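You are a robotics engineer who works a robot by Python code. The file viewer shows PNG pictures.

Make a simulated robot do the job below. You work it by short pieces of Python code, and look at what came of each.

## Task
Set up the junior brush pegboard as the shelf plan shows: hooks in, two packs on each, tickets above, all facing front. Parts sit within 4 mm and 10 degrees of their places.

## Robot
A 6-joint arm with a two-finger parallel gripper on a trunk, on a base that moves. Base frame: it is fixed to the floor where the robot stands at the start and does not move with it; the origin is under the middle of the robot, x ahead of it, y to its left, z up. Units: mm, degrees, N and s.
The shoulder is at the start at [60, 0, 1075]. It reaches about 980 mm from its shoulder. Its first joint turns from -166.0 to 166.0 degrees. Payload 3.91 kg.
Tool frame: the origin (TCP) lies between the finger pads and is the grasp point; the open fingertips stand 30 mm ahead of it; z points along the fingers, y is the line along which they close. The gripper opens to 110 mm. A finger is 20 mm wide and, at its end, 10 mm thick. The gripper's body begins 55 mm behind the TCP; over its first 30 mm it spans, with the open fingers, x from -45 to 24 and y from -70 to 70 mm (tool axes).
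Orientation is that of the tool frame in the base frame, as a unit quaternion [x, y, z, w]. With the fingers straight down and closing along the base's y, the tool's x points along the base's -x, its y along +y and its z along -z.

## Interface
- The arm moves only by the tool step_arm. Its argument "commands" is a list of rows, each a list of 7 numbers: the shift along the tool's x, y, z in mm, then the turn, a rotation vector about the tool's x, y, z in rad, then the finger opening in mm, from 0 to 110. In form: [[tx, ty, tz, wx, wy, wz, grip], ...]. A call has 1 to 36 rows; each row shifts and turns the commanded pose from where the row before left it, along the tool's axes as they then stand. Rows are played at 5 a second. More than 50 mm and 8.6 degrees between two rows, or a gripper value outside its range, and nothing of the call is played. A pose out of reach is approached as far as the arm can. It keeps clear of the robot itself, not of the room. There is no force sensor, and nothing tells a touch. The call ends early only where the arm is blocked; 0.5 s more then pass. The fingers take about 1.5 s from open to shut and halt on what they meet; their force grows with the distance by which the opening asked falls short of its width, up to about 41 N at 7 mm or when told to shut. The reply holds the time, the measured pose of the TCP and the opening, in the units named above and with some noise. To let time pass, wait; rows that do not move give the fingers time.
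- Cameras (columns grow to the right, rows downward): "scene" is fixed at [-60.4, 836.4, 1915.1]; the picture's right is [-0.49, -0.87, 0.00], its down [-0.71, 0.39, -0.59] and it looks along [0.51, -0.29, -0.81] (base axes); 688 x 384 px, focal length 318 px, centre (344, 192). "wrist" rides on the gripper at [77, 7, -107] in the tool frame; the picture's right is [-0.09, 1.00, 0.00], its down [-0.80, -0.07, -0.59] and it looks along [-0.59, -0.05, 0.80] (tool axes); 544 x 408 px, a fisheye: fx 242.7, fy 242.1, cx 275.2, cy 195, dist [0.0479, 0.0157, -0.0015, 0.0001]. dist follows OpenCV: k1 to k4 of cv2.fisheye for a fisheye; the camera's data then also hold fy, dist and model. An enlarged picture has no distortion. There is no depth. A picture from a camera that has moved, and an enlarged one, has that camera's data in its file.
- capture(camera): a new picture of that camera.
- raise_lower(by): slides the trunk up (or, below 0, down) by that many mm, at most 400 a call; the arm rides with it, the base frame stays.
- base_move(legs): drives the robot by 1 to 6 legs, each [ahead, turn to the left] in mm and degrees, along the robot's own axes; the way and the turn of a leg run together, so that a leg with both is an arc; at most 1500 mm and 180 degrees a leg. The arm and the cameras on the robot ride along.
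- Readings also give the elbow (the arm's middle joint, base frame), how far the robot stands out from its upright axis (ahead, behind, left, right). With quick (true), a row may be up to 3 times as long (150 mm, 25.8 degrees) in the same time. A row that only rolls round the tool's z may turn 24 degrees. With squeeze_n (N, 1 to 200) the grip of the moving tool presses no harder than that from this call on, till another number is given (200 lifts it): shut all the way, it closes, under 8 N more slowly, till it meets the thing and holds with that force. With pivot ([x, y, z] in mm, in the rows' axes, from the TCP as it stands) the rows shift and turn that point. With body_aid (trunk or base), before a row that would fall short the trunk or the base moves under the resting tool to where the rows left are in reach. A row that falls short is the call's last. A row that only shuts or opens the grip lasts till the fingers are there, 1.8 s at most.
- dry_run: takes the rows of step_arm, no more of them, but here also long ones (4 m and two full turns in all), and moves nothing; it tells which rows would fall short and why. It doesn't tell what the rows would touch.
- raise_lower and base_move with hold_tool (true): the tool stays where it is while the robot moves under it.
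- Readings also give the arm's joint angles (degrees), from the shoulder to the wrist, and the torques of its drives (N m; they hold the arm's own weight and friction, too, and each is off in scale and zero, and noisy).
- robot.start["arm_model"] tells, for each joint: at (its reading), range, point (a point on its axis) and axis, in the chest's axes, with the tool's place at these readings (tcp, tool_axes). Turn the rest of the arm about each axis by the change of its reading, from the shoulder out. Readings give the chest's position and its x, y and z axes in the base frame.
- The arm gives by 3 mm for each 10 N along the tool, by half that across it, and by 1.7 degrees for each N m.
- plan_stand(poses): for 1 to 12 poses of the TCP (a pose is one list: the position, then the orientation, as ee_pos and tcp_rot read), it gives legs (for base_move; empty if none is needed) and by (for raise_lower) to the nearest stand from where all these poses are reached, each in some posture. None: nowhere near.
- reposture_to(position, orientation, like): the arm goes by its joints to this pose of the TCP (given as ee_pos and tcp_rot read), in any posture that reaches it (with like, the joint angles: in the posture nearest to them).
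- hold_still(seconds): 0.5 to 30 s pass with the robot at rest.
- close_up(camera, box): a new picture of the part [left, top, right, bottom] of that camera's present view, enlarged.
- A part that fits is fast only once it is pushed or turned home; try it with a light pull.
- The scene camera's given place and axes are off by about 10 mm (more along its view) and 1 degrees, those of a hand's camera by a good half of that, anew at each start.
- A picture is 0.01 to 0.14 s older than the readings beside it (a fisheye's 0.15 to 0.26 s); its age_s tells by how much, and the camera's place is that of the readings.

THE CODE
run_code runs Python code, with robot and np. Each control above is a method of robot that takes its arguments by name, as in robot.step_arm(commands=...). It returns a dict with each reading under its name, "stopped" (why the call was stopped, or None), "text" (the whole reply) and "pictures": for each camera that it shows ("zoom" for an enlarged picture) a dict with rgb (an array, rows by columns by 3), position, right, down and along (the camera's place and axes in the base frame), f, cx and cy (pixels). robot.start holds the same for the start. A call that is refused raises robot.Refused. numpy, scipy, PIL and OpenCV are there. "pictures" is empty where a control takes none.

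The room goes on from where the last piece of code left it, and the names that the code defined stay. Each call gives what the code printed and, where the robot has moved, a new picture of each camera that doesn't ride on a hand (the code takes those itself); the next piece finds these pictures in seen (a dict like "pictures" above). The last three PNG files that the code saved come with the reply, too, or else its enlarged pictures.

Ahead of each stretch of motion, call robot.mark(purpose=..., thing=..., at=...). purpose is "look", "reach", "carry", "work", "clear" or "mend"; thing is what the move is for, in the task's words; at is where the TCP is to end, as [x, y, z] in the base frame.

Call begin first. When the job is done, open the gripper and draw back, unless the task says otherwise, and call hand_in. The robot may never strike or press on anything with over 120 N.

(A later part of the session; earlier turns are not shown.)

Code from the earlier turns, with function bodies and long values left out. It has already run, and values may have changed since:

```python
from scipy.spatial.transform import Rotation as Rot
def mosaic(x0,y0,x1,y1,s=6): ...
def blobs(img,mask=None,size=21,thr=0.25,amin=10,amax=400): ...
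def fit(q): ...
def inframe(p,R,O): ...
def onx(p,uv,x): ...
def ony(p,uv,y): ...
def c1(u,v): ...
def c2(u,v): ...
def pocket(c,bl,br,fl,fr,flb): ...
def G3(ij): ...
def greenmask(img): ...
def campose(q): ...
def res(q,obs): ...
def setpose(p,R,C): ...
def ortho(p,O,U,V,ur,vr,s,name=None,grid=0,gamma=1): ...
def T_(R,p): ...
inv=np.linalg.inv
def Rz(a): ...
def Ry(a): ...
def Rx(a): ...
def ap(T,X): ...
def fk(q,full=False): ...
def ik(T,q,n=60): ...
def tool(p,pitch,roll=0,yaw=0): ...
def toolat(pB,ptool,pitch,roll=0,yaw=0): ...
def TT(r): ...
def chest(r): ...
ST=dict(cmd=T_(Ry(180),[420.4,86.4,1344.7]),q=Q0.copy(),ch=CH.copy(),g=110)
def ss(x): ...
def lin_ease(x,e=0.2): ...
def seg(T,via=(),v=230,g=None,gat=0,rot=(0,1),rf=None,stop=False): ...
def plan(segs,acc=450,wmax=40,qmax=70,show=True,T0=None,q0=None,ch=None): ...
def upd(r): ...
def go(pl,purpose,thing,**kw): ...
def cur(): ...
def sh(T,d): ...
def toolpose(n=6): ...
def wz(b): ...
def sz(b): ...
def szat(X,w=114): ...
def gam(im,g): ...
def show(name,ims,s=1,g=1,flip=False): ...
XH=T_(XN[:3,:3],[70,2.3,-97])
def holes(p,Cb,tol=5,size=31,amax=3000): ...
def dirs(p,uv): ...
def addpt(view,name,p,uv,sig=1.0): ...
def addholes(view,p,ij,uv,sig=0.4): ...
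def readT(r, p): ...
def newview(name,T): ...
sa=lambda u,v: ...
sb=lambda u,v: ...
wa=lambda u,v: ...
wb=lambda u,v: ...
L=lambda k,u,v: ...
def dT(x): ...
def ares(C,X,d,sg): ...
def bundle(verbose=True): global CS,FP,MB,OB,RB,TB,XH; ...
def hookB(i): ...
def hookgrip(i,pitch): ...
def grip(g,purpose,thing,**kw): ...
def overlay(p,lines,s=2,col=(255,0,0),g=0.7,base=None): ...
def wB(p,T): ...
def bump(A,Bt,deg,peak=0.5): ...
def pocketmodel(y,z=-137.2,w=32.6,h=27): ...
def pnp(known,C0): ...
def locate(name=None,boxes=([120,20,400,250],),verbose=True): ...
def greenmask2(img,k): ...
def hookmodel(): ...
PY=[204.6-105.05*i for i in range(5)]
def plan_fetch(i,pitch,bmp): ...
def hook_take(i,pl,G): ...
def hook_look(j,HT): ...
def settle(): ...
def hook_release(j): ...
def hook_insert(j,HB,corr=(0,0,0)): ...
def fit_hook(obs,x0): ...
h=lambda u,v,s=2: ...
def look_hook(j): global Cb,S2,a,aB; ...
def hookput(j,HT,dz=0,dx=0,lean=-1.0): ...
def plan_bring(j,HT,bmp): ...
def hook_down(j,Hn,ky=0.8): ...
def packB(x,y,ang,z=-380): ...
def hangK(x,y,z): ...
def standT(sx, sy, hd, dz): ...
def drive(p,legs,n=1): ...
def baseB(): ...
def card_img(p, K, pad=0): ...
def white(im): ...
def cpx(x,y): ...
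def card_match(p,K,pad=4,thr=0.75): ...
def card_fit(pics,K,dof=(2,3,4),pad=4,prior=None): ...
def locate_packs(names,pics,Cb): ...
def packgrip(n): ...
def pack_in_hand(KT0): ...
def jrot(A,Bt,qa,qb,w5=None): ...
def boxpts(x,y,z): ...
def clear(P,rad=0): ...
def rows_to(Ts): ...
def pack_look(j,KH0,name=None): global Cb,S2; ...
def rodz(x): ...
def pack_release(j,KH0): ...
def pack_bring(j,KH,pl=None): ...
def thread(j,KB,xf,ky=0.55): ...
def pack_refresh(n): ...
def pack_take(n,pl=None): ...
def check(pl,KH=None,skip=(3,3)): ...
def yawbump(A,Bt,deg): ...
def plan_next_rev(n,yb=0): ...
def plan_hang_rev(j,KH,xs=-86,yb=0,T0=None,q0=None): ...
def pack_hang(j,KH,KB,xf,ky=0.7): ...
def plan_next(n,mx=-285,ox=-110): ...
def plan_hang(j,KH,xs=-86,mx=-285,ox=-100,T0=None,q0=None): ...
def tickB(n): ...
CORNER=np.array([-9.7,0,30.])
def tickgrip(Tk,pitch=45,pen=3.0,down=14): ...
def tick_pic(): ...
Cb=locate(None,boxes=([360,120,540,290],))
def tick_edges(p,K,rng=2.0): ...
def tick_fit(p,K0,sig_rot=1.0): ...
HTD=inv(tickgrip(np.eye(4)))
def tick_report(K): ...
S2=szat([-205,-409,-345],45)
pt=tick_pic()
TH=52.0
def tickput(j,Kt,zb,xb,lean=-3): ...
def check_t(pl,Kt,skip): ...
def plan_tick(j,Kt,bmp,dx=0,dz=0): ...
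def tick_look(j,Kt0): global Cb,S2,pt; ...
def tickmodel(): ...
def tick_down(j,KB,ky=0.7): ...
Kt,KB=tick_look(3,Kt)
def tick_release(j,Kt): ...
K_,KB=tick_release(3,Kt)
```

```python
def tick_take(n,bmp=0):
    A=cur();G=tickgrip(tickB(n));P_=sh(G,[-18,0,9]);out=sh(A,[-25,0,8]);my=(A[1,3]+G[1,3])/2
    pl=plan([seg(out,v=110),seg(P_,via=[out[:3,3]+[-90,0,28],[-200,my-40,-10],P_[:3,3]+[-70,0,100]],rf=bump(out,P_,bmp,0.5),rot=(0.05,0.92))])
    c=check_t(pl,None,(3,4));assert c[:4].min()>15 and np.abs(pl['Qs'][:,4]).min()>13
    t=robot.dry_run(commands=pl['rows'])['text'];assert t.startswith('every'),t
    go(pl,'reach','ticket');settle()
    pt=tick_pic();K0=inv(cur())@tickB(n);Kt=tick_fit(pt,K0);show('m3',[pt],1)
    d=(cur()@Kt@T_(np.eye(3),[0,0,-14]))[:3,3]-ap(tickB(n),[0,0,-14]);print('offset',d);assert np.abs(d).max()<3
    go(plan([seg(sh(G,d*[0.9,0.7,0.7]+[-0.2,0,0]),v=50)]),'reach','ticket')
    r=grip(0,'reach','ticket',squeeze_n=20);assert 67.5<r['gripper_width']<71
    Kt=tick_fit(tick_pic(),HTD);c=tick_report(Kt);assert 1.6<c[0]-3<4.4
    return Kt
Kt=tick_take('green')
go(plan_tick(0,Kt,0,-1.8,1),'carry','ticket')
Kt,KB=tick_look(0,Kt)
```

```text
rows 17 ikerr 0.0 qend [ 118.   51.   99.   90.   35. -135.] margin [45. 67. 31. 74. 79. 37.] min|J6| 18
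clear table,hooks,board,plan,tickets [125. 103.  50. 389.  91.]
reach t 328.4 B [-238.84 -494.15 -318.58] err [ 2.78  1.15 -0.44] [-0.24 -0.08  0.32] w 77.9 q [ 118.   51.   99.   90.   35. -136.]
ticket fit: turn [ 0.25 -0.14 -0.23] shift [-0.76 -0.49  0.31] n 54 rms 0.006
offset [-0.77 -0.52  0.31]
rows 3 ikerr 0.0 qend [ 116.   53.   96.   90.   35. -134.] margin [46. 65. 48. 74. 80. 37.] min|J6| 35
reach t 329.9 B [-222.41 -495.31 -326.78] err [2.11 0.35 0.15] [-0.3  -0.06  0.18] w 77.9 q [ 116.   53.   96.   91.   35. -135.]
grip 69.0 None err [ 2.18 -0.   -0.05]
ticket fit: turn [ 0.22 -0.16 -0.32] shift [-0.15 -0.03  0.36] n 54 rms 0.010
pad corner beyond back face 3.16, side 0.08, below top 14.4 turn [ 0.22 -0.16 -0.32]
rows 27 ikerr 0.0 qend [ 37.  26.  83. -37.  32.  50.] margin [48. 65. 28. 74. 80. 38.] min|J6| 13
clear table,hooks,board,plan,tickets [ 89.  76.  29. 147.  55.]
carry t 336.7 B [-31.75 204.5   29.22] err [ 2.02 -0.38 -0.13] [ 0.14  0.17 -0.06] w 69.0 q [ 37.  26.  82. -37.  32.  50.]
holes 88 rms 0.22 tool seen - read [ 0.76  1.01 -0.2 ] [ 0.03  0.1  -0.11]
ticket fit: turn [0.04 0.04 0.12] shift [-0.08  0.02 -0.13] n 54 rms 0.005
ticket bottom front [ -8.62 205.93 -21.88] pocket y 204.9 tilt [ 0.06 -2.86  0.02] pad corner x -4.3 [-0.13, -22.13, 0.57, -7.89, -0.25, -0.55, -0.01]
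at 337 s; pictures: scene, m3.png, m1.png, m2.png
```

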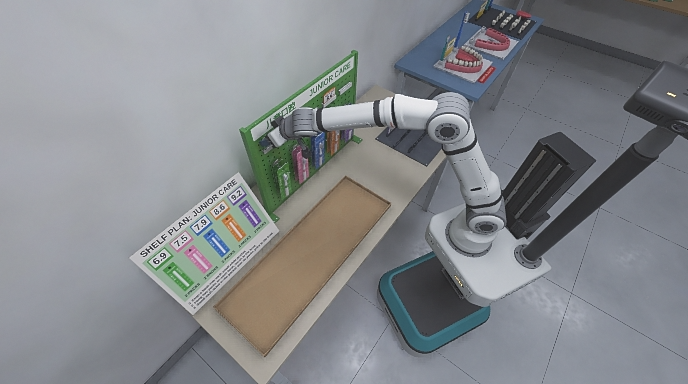

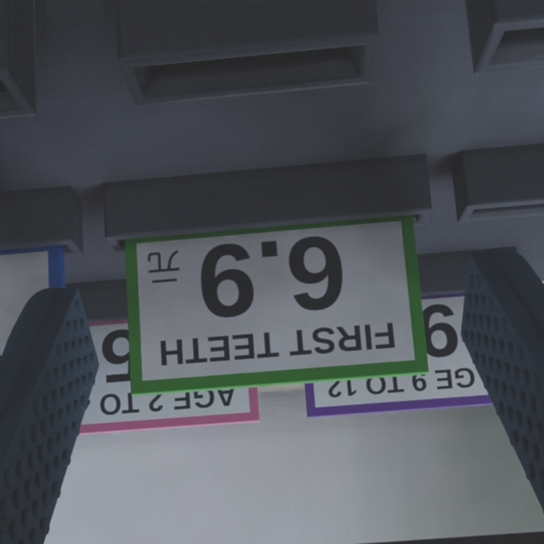

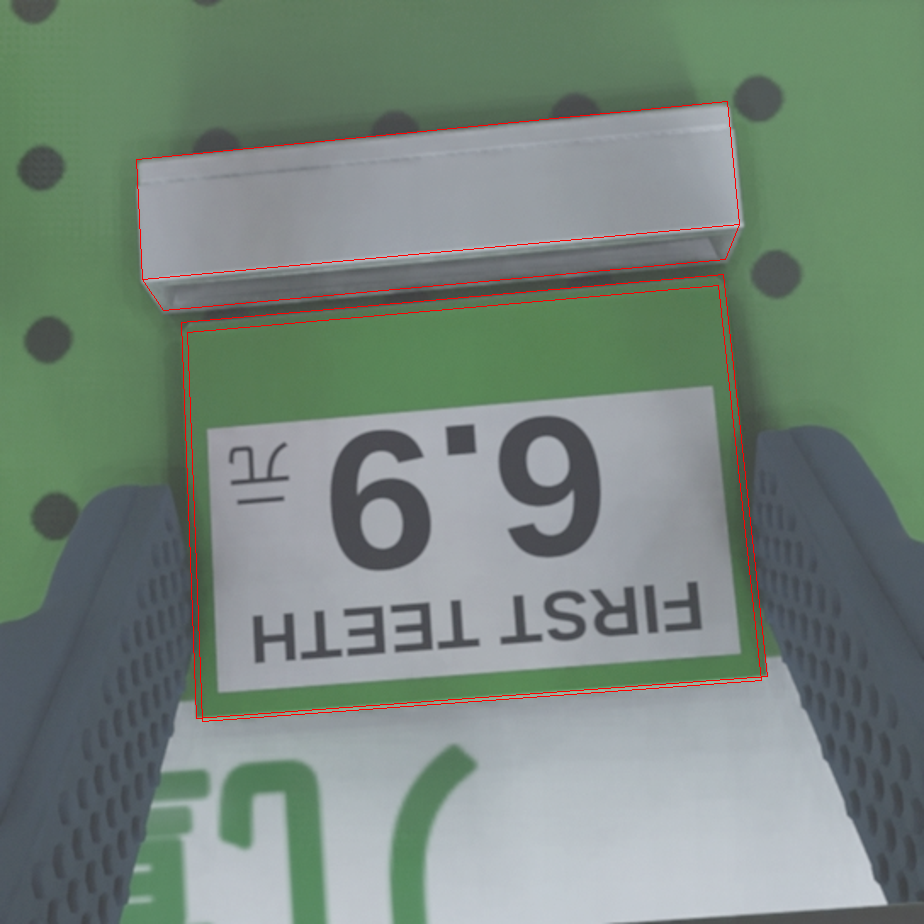

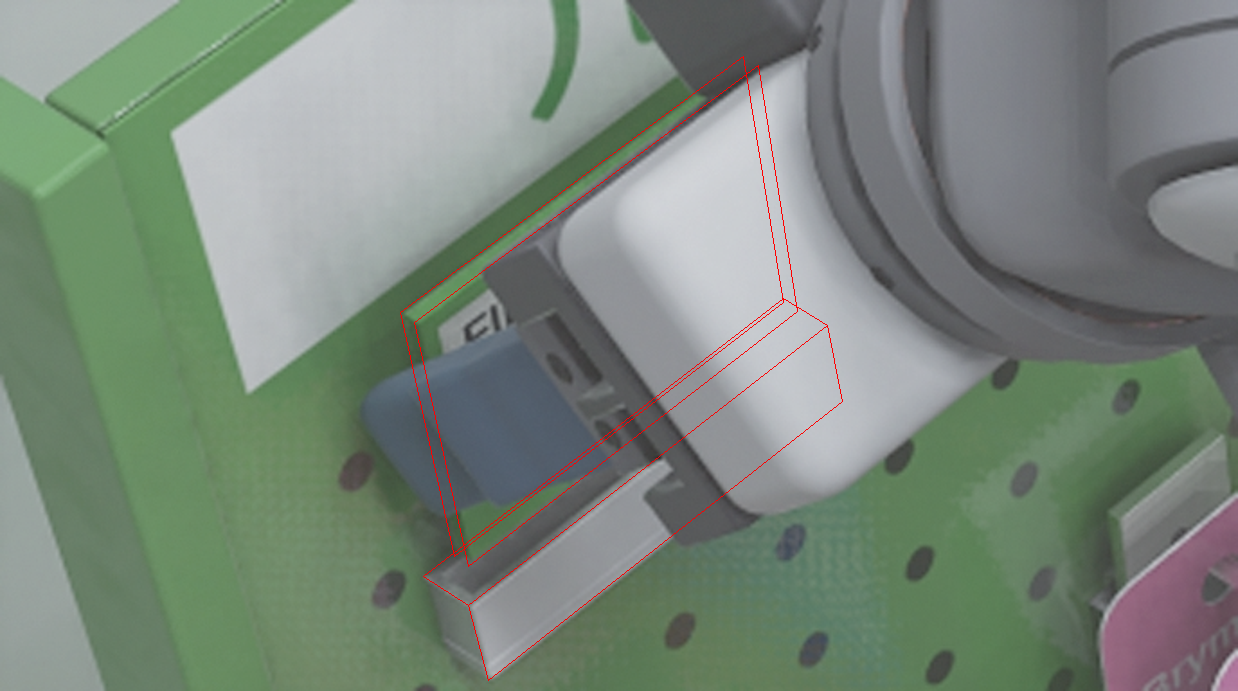

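```python
def tick_place(j,Kt,KB):
    tick_down(j,KB);K2,KB2=tick_look(j,Kt);b=ap(KB2,[0,0,-TH]);assert b[2]<-37.5 and -7.8<b[0]<-4.8,b
    K3,KB3=tick_release(j,K2);print('STANDS centre',ap(KB3,[1.5,0,-26]))
    show('m4',[pt],1)
tick_place(0,Kt,KB)
Kt=tick_take('blue',6)
go(plan_tick(2,Kt,6,-1.4,1),'carry','ticket')
Kt,KB=tick_look(2,Kt)
```

```text
rows 5 ikerr 0.0 qend [ 37.  27.  84. -40.  30.  53.] margin [127.  91.  63. 124.  83. 119.] min|J6| 30
carry t 338.6 B [-29.29 204.66  11.32] err [1.95 0.46 0.4 ] [ 0.12  0.07 -0.07] w 69.0 q [ 37.  27.  84. -39.  30.  53.]
holes 87 rms 0.24 tool seen - read [0.99 1.25 0.27] [ 0.04  0.13 -0.13]
ticket fit: turn [0.   0.02 0.02] shift [-0.01 -0.    0.  ] n 54 rms 0.007
ticket bottom front [ -5.91 205.47 -39.84] pocket y 204.9 tilt [ 0.07 -2.81  0.01] pad corner x -1.5 [0.08, -22.09, 0.4, -8.04, -0.23, -0.53, -0.05]
grip 77.9 None err [2.07 0.74 0.2 ]
holes 87 rms 0.24 tool seen - read [ 1.1   1.4  -0.02] [ 0.03  0.14 -0.13]
ticket fit: turn [-0.08 -3.69 -0.09] shift [-2.   -0.12  0.92] n 54 rms 0.008
ticket bottom front [ -5.75 205.45 -40.14] pocket y 204.9 tilt [-0.02 -6.5  -0.09] pad corner x -1.4 [-0.08, -21.99, 0.27, -7.62, -0.21, -0.51, 0.0]
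STANDS centre [ -7.21 205.46 -14.14]
rows 26 ikerr 0.0 qend [ 122.   58.   82.   74.   39. -120.] margin [41. 60. 24. 86. 75. 52.] min|J6| 12
clear table,hooks,board,plan,tickets [108. 102.  46. 119.  74.]
Traceback (most recent call last):
  File "code87", line 6, in <module>
    Kt=tick_take('blue',6)
  File "code86", line 4, in tick_take
    c=check_t(pl,None,(3,4));assert c[:4].min()>15 and np.abs(pl['Qs'][:,4]).min()>13
                                    ^^^^^^^^^^^^^^^^^^^^^^^^^^^^^^^^^^^^^^^^^^^^^^^^^
AssertionError
at 340 s; pictures: scene, m1.png, m2.png, m4.png
```

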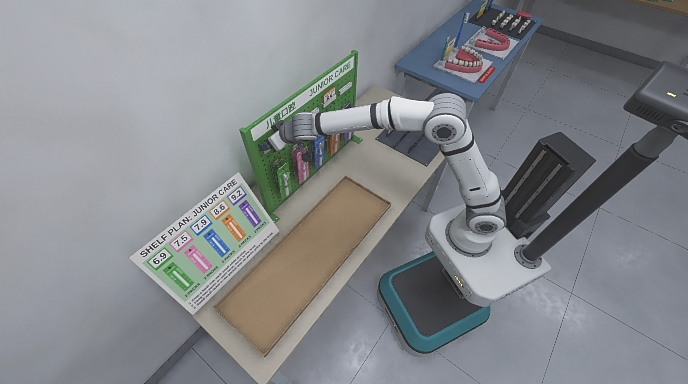

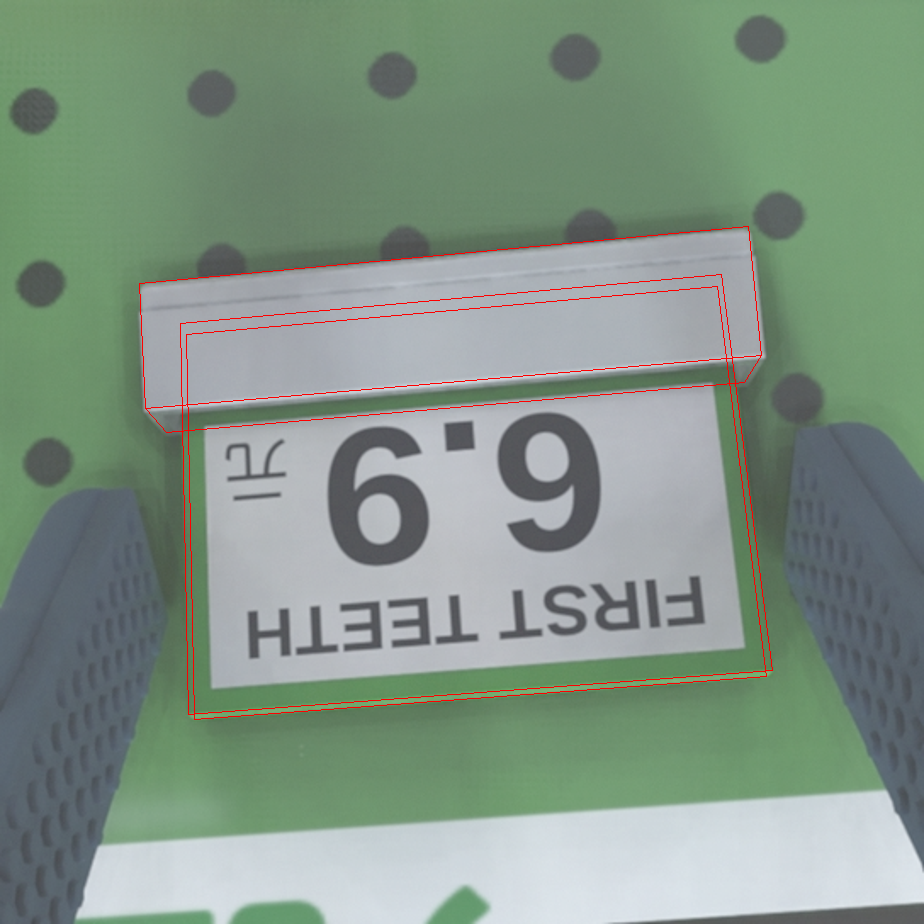

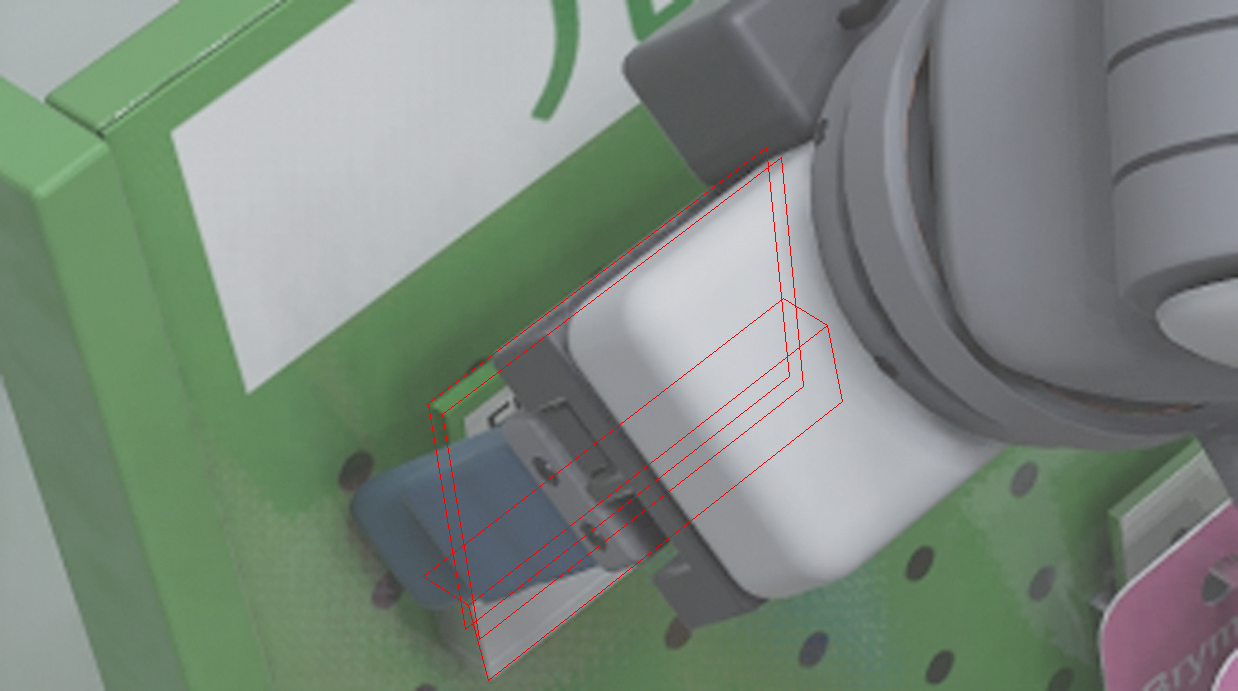

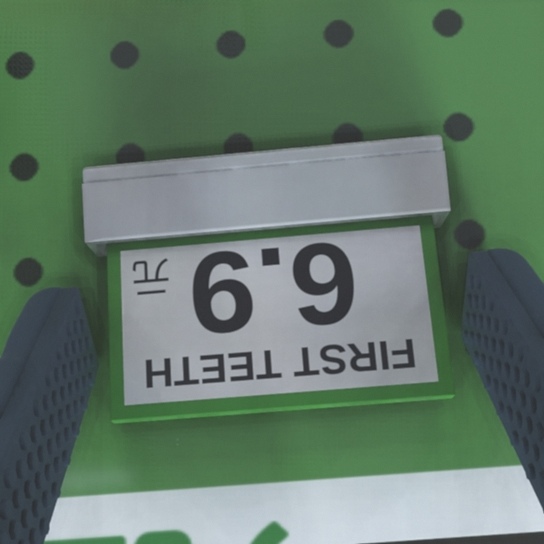

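```python
K3=tick_fit(tick_pic(),Kt@T_(Ry(-3.7),[-3,0,-0.5]));c=tick_report(K3)
go(plan([seg(sh(cur(),[-(c[0]-3-2.4),0,0]),v=20)]),'mend','ticket')
r=grip(0,'mend','ticket',squeeze_n=20)
Kt,KB=tick_look(0,sh(K3,K3[:3,:3]@[c[0]-5.4,0,0]));c=tick_report(Kt)
```

```text
ticket fit: turn [-0.08  0.   -0.06] shift [-0.28 -0.12  0.4 ] n 54 rms 0.008
pad corner beyond back face 5.61, side 0.18, below top 14.7 turn [ 0.16 -3.82 -0.27]
rows 2 ikerr 0.0 qend [ 37.  27.  85. -40.  30.  53.] margin [127.  91.  62. 124.  85. 119.] min|J6| 30
mend t 340.8 B [-31.01 204.95  11.82] err [3.44 0.75 0.9 ] [0.07 0.08 0.03] w 77.9 q [ 37.  27.  84. -39.  30.  53.]
grip 69.0 None err [3.03 0.82 0.8 ]
holes 88 rms 0.24 tool seen - read [1.58 1.07 0.73] [ 0.06 -0.04 -0.09]
ticket fit: turn [ 0.02 -0.13 -0.01] shift [-0.77  0.13 -1.14] n 54 rms 0.007
ticket bottom front [ -5.69 205.3  -40.16] pocket y 204.9 tilt [ 0.03 -6.83 -0.06] pad corner x -4.1 [0.32, -20.97, 0.38, -6.36, -0.12, -0.05, 0.0]
pad corner beyond back face 3.18, side 0.06, below top 13.6 turn [ 0.18 -3.95 -0.28]
at 342 s; pictures: scene, m1.png, m2.png
```

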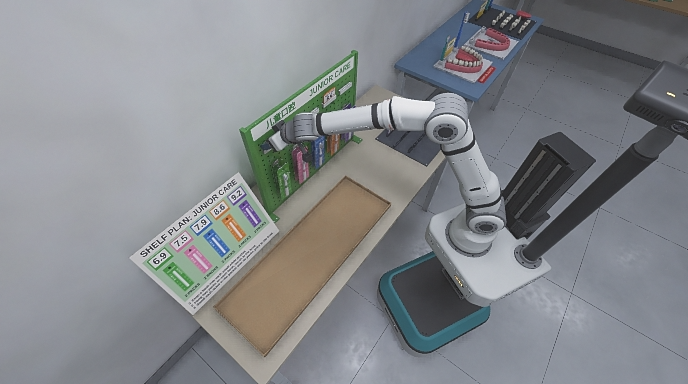

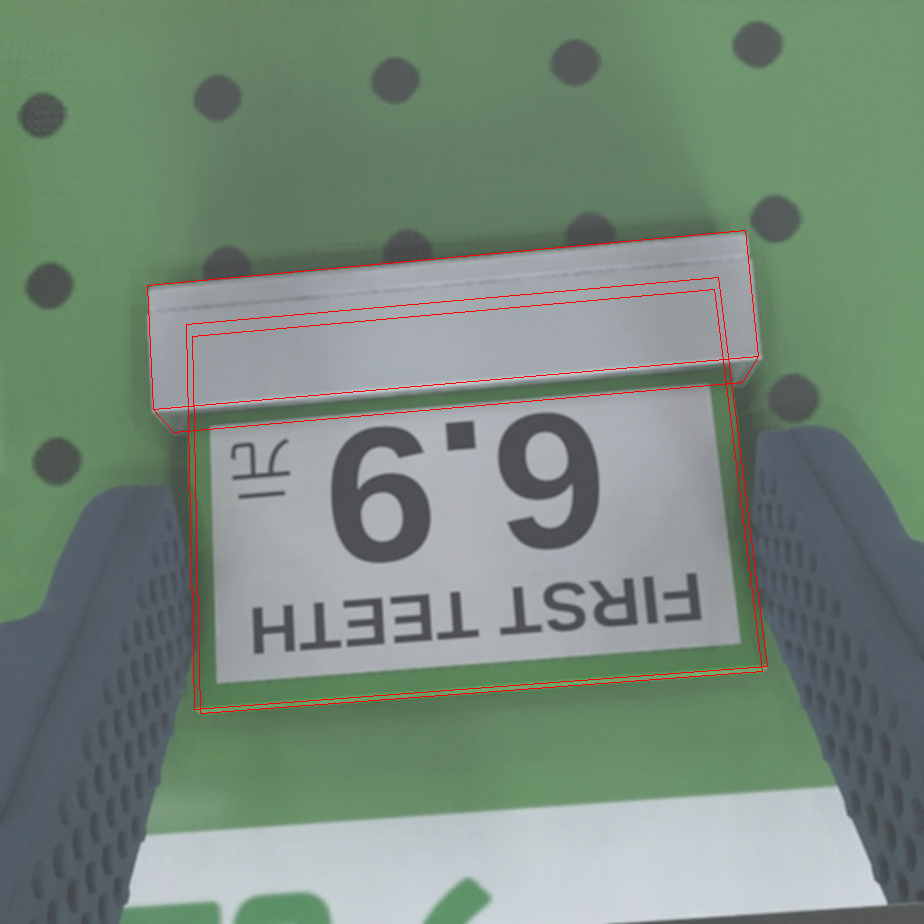

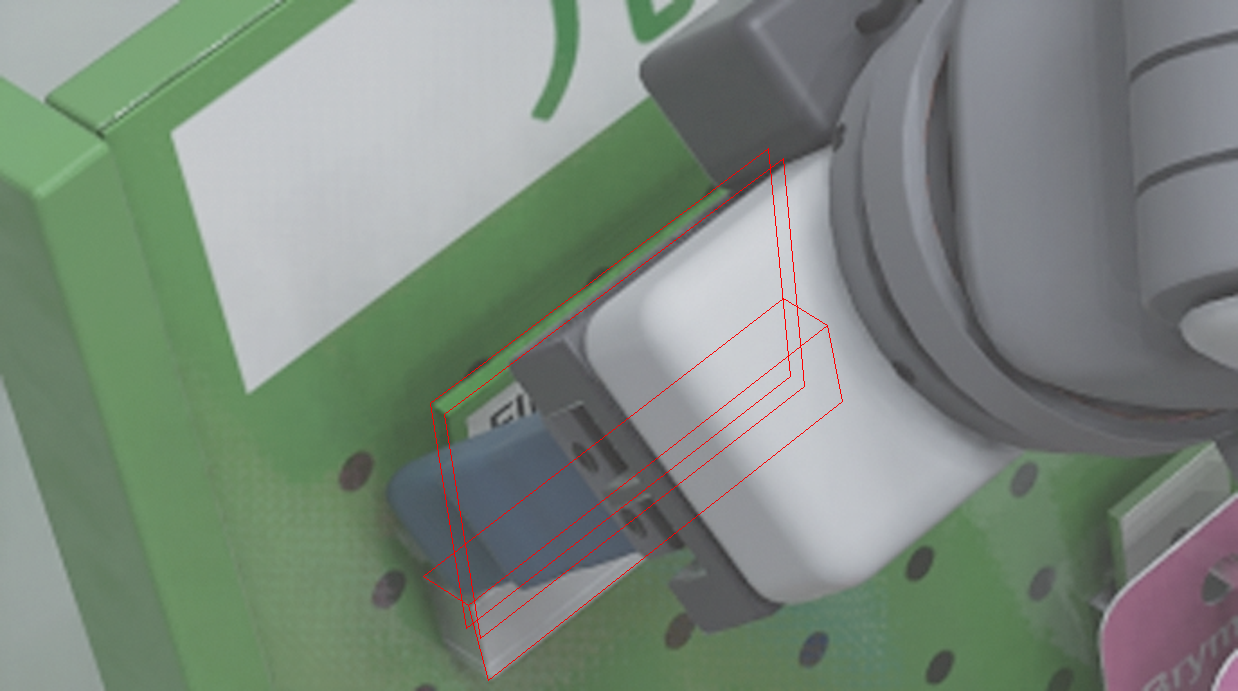

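```python
def tick_pose(x,y,z,lean):
    T=T_(Ry(lean),[0,0,0]);T[:3,3]=np.array([x,y,z])-T[:3,:3]@[0,0,-TH];return T
D=tick_pose(-6.6,205.1,-40.0,-0.9)@inv(KB)
go(plan([seg(D@cur(),v=50)],acc=150),'mend','ticket')
K2,KB2=tick_look(0,Kt)
K3,KB3=tick_release(0,K2);print('STANDS centre',ap(KB3,[1.5,0,-26]))
```

```text
rows 6 ikerr 0.0 qend [ 38.  29.  79. -28.  36.  41.] margin [126.  89.  62. 124.  79. 119.] min|J6| 30
mend t 343.7 B [-28.25 205.85  13.52] err [ 1.69  1.85 -0.26] [-0.13 -0.36 -0.2 ] w 69.0 q [ 38.  29.  79. -29.  36.  42.]
holes 86 rms 0.25 tool seen - read [1.02 1.48 0.32] [-0.22 -0.46 -0.17]
ticket fit: turn [ 0.   -0.09 -0.01] shift [ 0.04 -0.01 -0.01] n 54 rms 0.008
ticket bottom front [ -6.74 205.22 -40.08] pocket y 204.9 tilt [-0.27 -1.42 -0.08] pad corner x -1.5 [-0.45, -21.08, 0.43, -6.61, -0.05, -0.11, -0.03]
grip 78.1 None err [ 0.96  0.64 -1.16]
holes 94 rms 0.28 tool seen - read [0.46 0.91 0.11] [-0.1  -0.17 -0.18]
ticket fit: turn [ 0.09  7.07 -0.09] shift [ 3.41  0.47 -3.  ] n 48 rms 0.036
ticket bottom front [ -8.02 205.27 -44.18] pocket y 204.9 tilt [-0.06  5.94 -0.18] pad corner x -2.2 [-0.19, -22.41, 0.49, -7.97, -0.22, -0.6, 0.0]
STANDS centre [ -3.84 205.28 -18.48]
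at 345 s; pictures: scene, m1.png, m2.png
```

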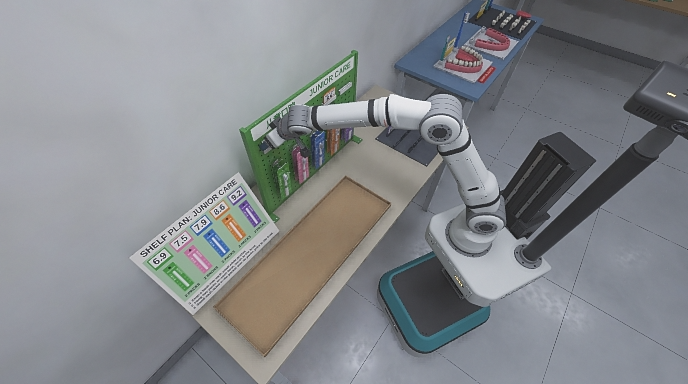

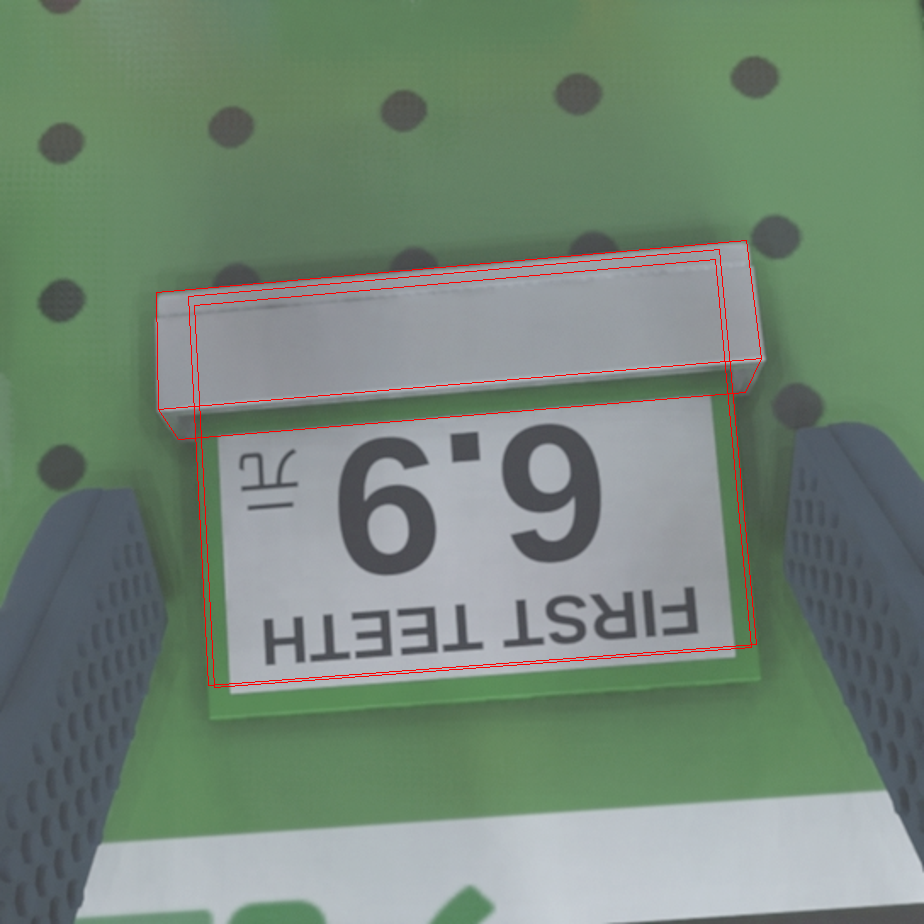

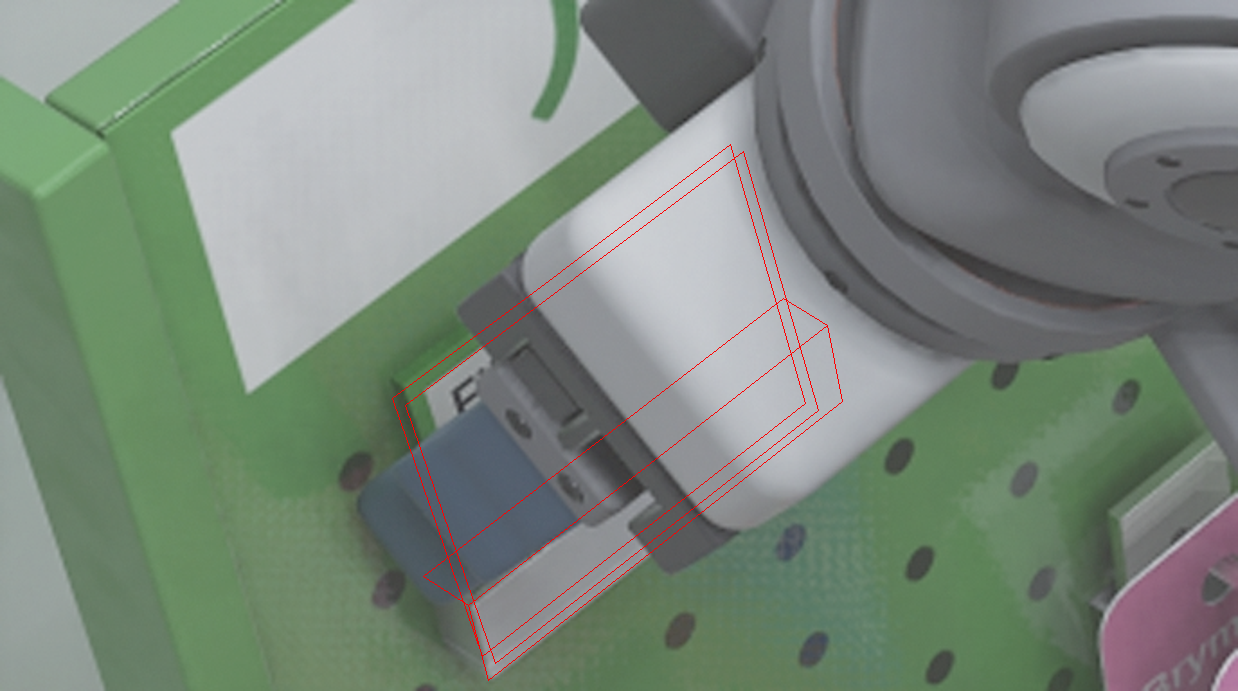

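```python
def tick_state(j,Cb,pt):
    Tt=Cb@inv(XH);best=None
    for lean in(4,0,-4,-6.5):
        K0=inv(Tt)@tick_pose(-6.4,PY[j]+0.4,-40.1,lean)
        try:n=len(tick_edges(pt,K0,1.0))
        except Exception:n=0
        if best is None or n>best[0]:best=(n,K0)
    K=tick_fit(pt,best[1],3.0);KB=Tt@K
    print('STANDS bottom front',ap(KB,[0,0,-TH]),'centre',ap(KB,[1.5,0,-26]),'top front',KB[:3,3],'tilt',np.degrees(Rot.from_matrix(KB[:3,:3]).as_rotvec()),'pocket y',PY[j]+0.3)
    ln=[ap(KB,l) for l in tickmodel()];overlay(setpose(pt,Cb[:3,:3],Cb[:3,3]),ln,1.3).save('m4.png');return KB
KBs=tick_state(0,Cb,pt)
```

```text
ticket fit: turn [-0.02  0.54 -0.07] shift [-0.1   0.28  0.17] n 54 rms 0.009
STANDS bottom front [ -6.79 205.27 -39.9 ] centre [ -3.24 205.28 -14.1 ] top front [ -2.67 205.29  11.94] tilt [-0.02  4.54 -0.07] pocket y 204.9
at 345 s; pictures: m4.png
```

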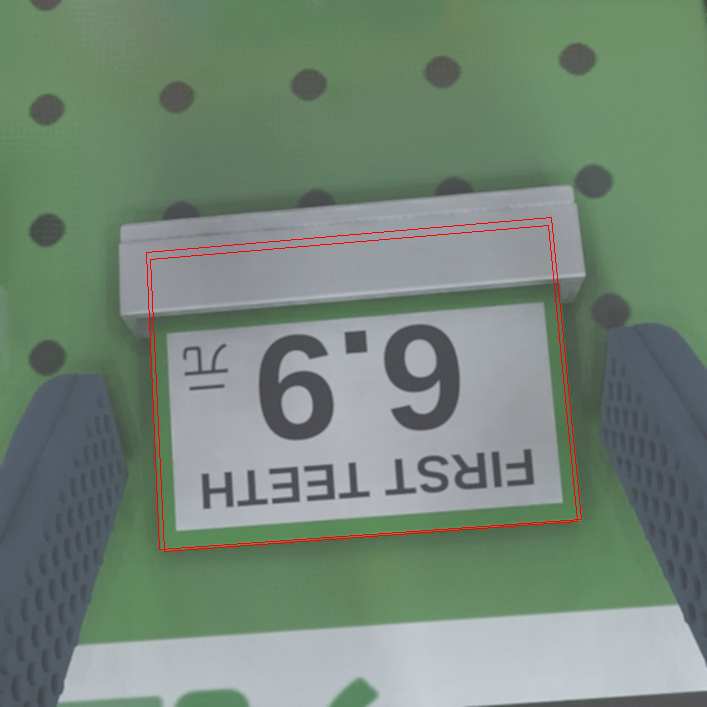

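```python
def tickgrip(Tk,pitch=45,pen=2.6,down=14): return toolat(ap(Tk,[3+pen,0,-down]),CORNER,pitch)
HTD=inv(tickgrip(np.eye(4)))
def tickput(j,Kt,zb,xb,lean=-2): return tick_pose(xb,PY[j]+0.0,zb,lean)@inv(Kt)
def tick_down(j,KB,ky=0.8):
    b=ap(KB,[0,0,-TH]);A=cur();y=b[1]+ky*(PY[j]+0.3-b[1])
    P=lambda x,z: sh(A,np.array([x,y,z])-b)
    go(plan([seg(P(-6.85,-26.0),via=[P(-6.95,min(b[2]-1,-22))[:3,3]],v=20),seg(P(-6.75,-40.3),v=25)],acc=200),'carry','ticket')
def tick_place(j,Kt,KB):
    global Cb,pt
    tick_down(j,KB);K2,KB2=tick_look(j,Kt);b=ap(KB2,[0,0,-TH]);assert b[2]<-37.5 and -7.8<b[0]<-4.8,b
    grip(78,'clear','ticket');settle();Cb=locate(None,boxes=([150,10,400,150],));pt=tick_pic();return tick_state(j,Cb,pt)
Kt=tick_take('blue',11)
go(plan_tick(2,Kt,6,-1.4,1),'carry','ticket')
Kt,KB=tick_look(2,Kt)
```

```text
rows 24 ikerr 0.0 qend [ 122.   58.   82.   74.   39. -120.] margin [41. 60. 29. 87. 75. 52.] min|J6| 22
clear table,hooks,board,plan,tickets [108. 102.  46. 120.  74.]
reach t 350.7 B [-238.95 -581.86 -317.88] err [ 3.12 -0.86  0.26] [ 0.08 -0.03  0.21] w 78.1 q [ 122.   58.   82.   74.   40. -120.]
ticket fit: turn [ 0.03 -0.06 -0.16] shift [-0.23  0.01 -0.92] n 54 rms 0.005
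offset [-0.24  0.   -0.92]
rows 3 ikerr 0.0 qend [ 121.   60.   80.   74.   39. -119.] margin [42. 58. 65. 90. 76. 52.] min|J6| 39
reach t 352.1 B [-224.72 -580.79 -326.38] err [-0.23  0.2   1.41] [ 0.01 -0.13  0.31] w 78.1 q [ 121.   60.   80.   74.   39. -119.]
grip 68.9 None err [-0.34 -0.3   1.11]
ticket fit: turn [-0.01 -0.06 -0.23] shift [ 0.74 -0.02 -0.77] n 54 rms 0.010
pad corner beyond back face 1.87, side 0.04, below top 13.2 turn [-0.01 -0.06 -0.23]
rows 23 ikerr 0.0 qend [59. 19. 94. -8. 21. 10.] margin [43. 58. 40. 90. 75. 53.] min|J6| 21
clear table,hooks,board,plan,tickets [ 86.  78.  31. 320.  52.]
carry t 358.1 B [-31.05  -6.68  30.82] err [ 2.78 -1.11  0.01] [ 0.03  0.18 -0.16] w 68.9 q [59. 19. 93. -8. 21. 10.]
holes 112 rms 0.22 tool seen - read [ 1.4  -0.35  0.22] [-0.05 -0.05 -0.21]
ticket fit: turn [0.02 0.38 0.06] shift [-0.11 -0.01 -0.03] n 54 rms 0.006
ticket bottom front [ -7.68  -5.99 -21.3 ] pocket y -5.2 tilt [-0.04 -1.66 -0.15] pad corner x -3.9 [0.0, -19.32, 0.39, -7.95, 0.05, -0.84, 0.01]
at 359 s; pictures: scene, m3.png, m1.png, m2.png
```

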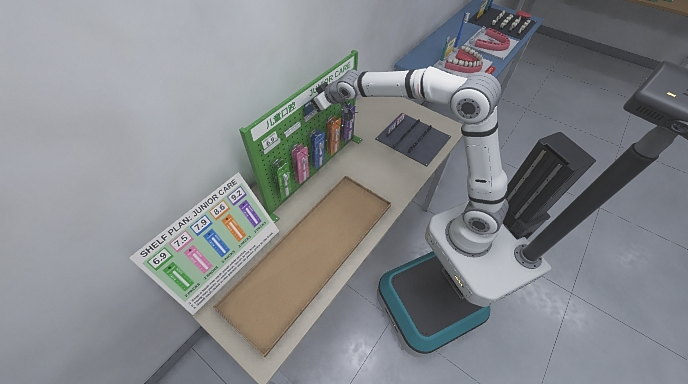

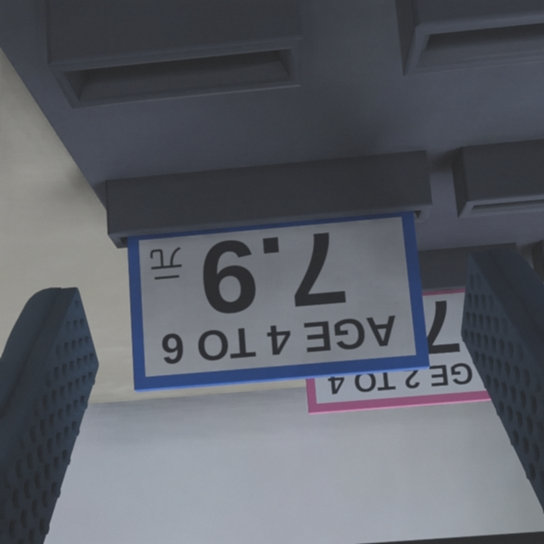

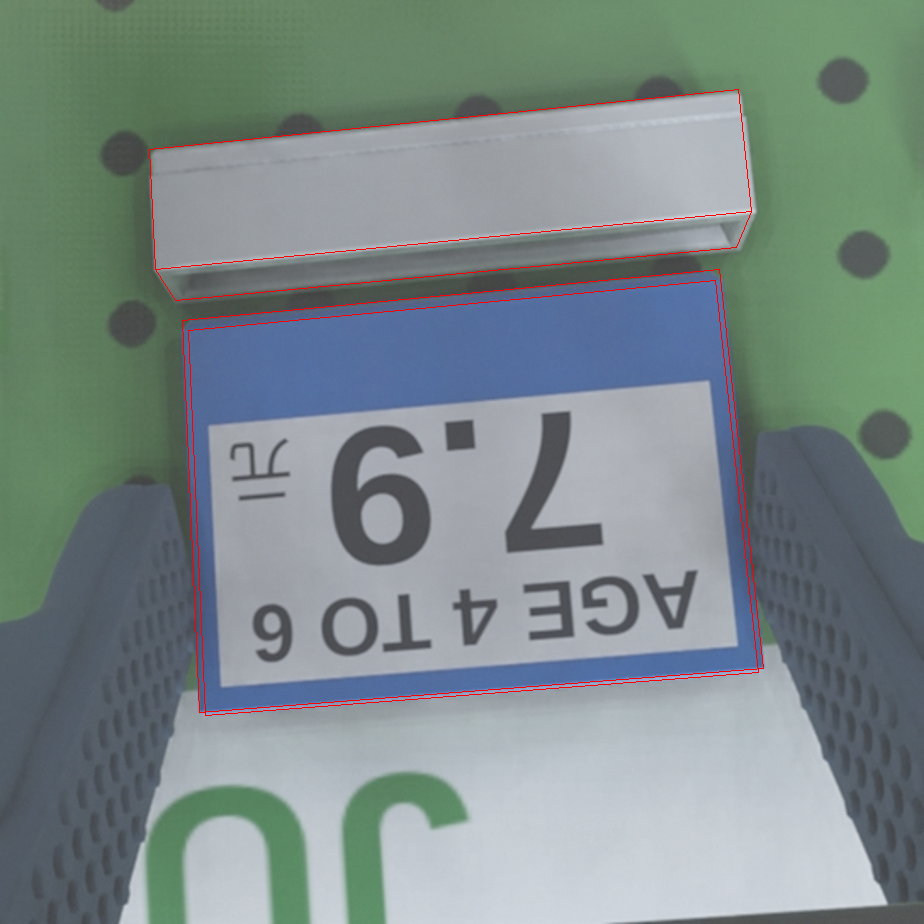

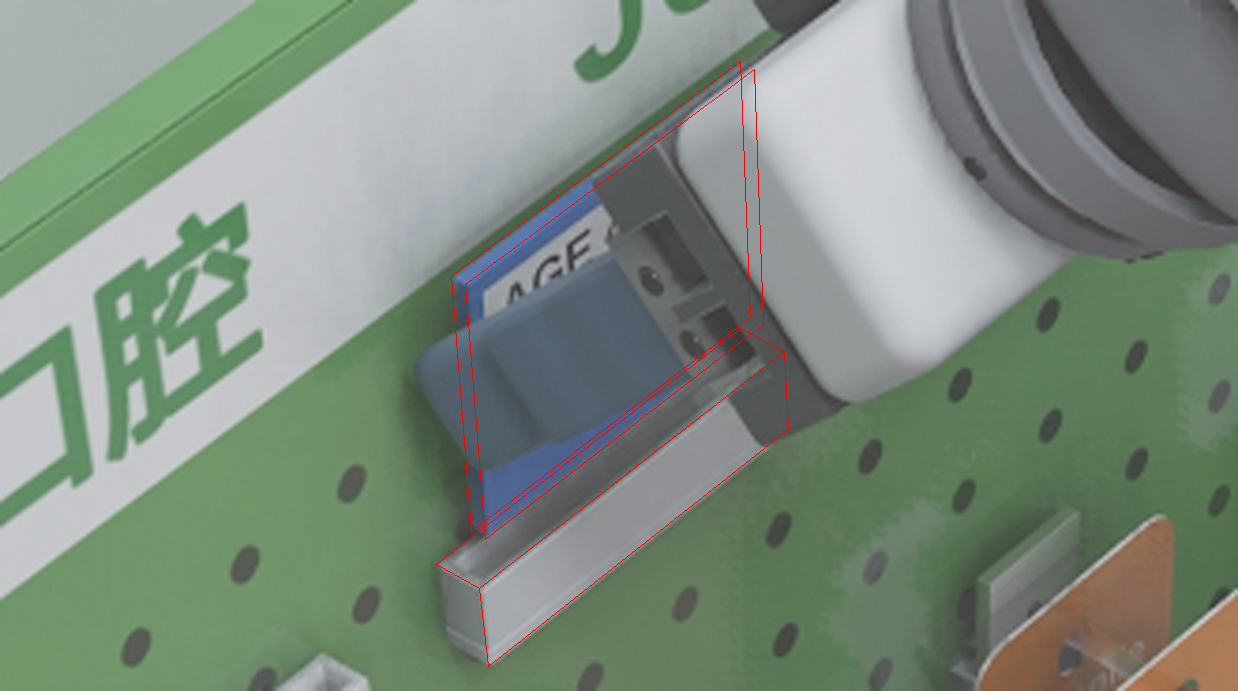

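```python
tick_place(2,Kt,KB)
Kt=tick_take('purple',6)
go(plan_tick(4,Kt,0,-1.4,1),'carry','ticket')
Kt,KB=tick_look(4,Kt)
```

```text
rows 5 ikerr 0.0 qend [59. 20. 95. -9. 18. 11.] margin [105.  98.  52. 155.  94. 161.] min|J6| 18
carry t 359.8 B [-31.58  -4.07  11.82] err [1.33 0.87 0.01] [-0.14 -0.15 -0.21] w 68.9 q [ 58.  20.  95. -10.  18.  12.]
holes 113 rms 0.24 tool seen - read [1.13 0.67 0.45] [-0.13 -0.21 -0.19]
ticket fit: turn [-0.01 -0.2  -0.02] shift [ 0.03 -0.01 -0.01] n 54 rms 0.007
ticket bottom front [ -6.72  -4.41 -40.  ] pocket y -5.2 tilt [-0.12 -2.03 -0.16] pad corner x -3.2 [-1.28, -18.71, 0.33, -6.65, 0.26, -0.47, 0.06]
grip 78.0 None err [2.14 0.74 0.21]
holes 117 rms 0.28 tool seen - read [0.61 1.46 0.27] [-0.12 -0.19 -0.18]
ticket fit: turn [-0.    1.72 -0.07] shift [0.72 0.64 0.06] n 54 rms 0.007
STANDS bottom front [ -6.64  -4.46 -40.04] centre [ -6.18  -4.46 -14.  ] top front [-8.71 -4.46 11.92] tilt [ 0.   -2.28 -0.07] pocket y -5.2
rows 19 ikerr 0.0 qend [ 109.   52.   97.   95.   31. -133.] margin [54. 66. 30. 69. 83. 39.] min|J6| 15
clear table,hooks,board,plan,tickets [114.  87.  47. 287.  80.]
reach t 365.9 B [-171.17 -452.41 -318.28] err [ 0.9  -0.11 -0.14] [-0.02  0.03  0.15] w 78.0 q [ 109.   52.   97.   96.   31. -133.]
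ticket fit: turn [ 0.08 -0.19 -0.07] shift [ 0.1  -0.57 -0.63] n 54 rms 0.005
offset [ 0.08 -0.58 -0.63]
rows 3 ikerr 0.0 qend [ 108.   55.   93.   95.   30. -132.] margin [55. 63. 50. 68. 84. 39.] min|J6| 30
reach t 367.3 B [-151.96 -452.9  -327.08] err [ 2.24 -0.19  0.51] [-0.02  0.03  0.15] w 78.0 q [ 108.   54.   94.   95.   30. -131.]
grip 69.0 None err [ 2.25 -0.42  0.21]
ticket fit: turn [ 0.03 -0.23 -0.15] shift [-0.68 -0.03 -0.05] n 54 rms 0.009
pad corner beyond back face 3.30, side 0.05, below top 14.0 turn [ 0.03 -0.23 -0.15]
rows 18 ikerr 0.0 qend [ 81.  23.  88.  30.  28. -40.] margin [56. 63. 48. 69. 82. 40.] min|J6| 28
clear table,hooks,board,plan,tickets [ 83.  87.  32. 505.  49.]
carry t 372.2 B [ -29.52 -214.09   29.72] err [ 2.81  1.54 -0.49] [-0.08  0.04 -0.02] w 69.0 q [ 81.  23.  87.  29.  28. -39.]
holes 62 rms 0.23 tool seen - read [2.18 1.61 0.13] [-0.17  0.03 -0.06]
ticket fit: turn [ 0.04 -0.01  0.14] shift [-0.02 -0.01  0.  ] n 54 rms 0.006
ticket bottom front [  -6.66 -214.16  -21.38] pocket y -215.29999999999998 tilt [-0.14 -1.99  0.08] pad corner x -1.7 [-0.11, -20.99, 0.2, -7.85, 0.35, -0.65, 0.0]
at 373 s; pictures: scene, m3.png, m1.png, m2.png
```

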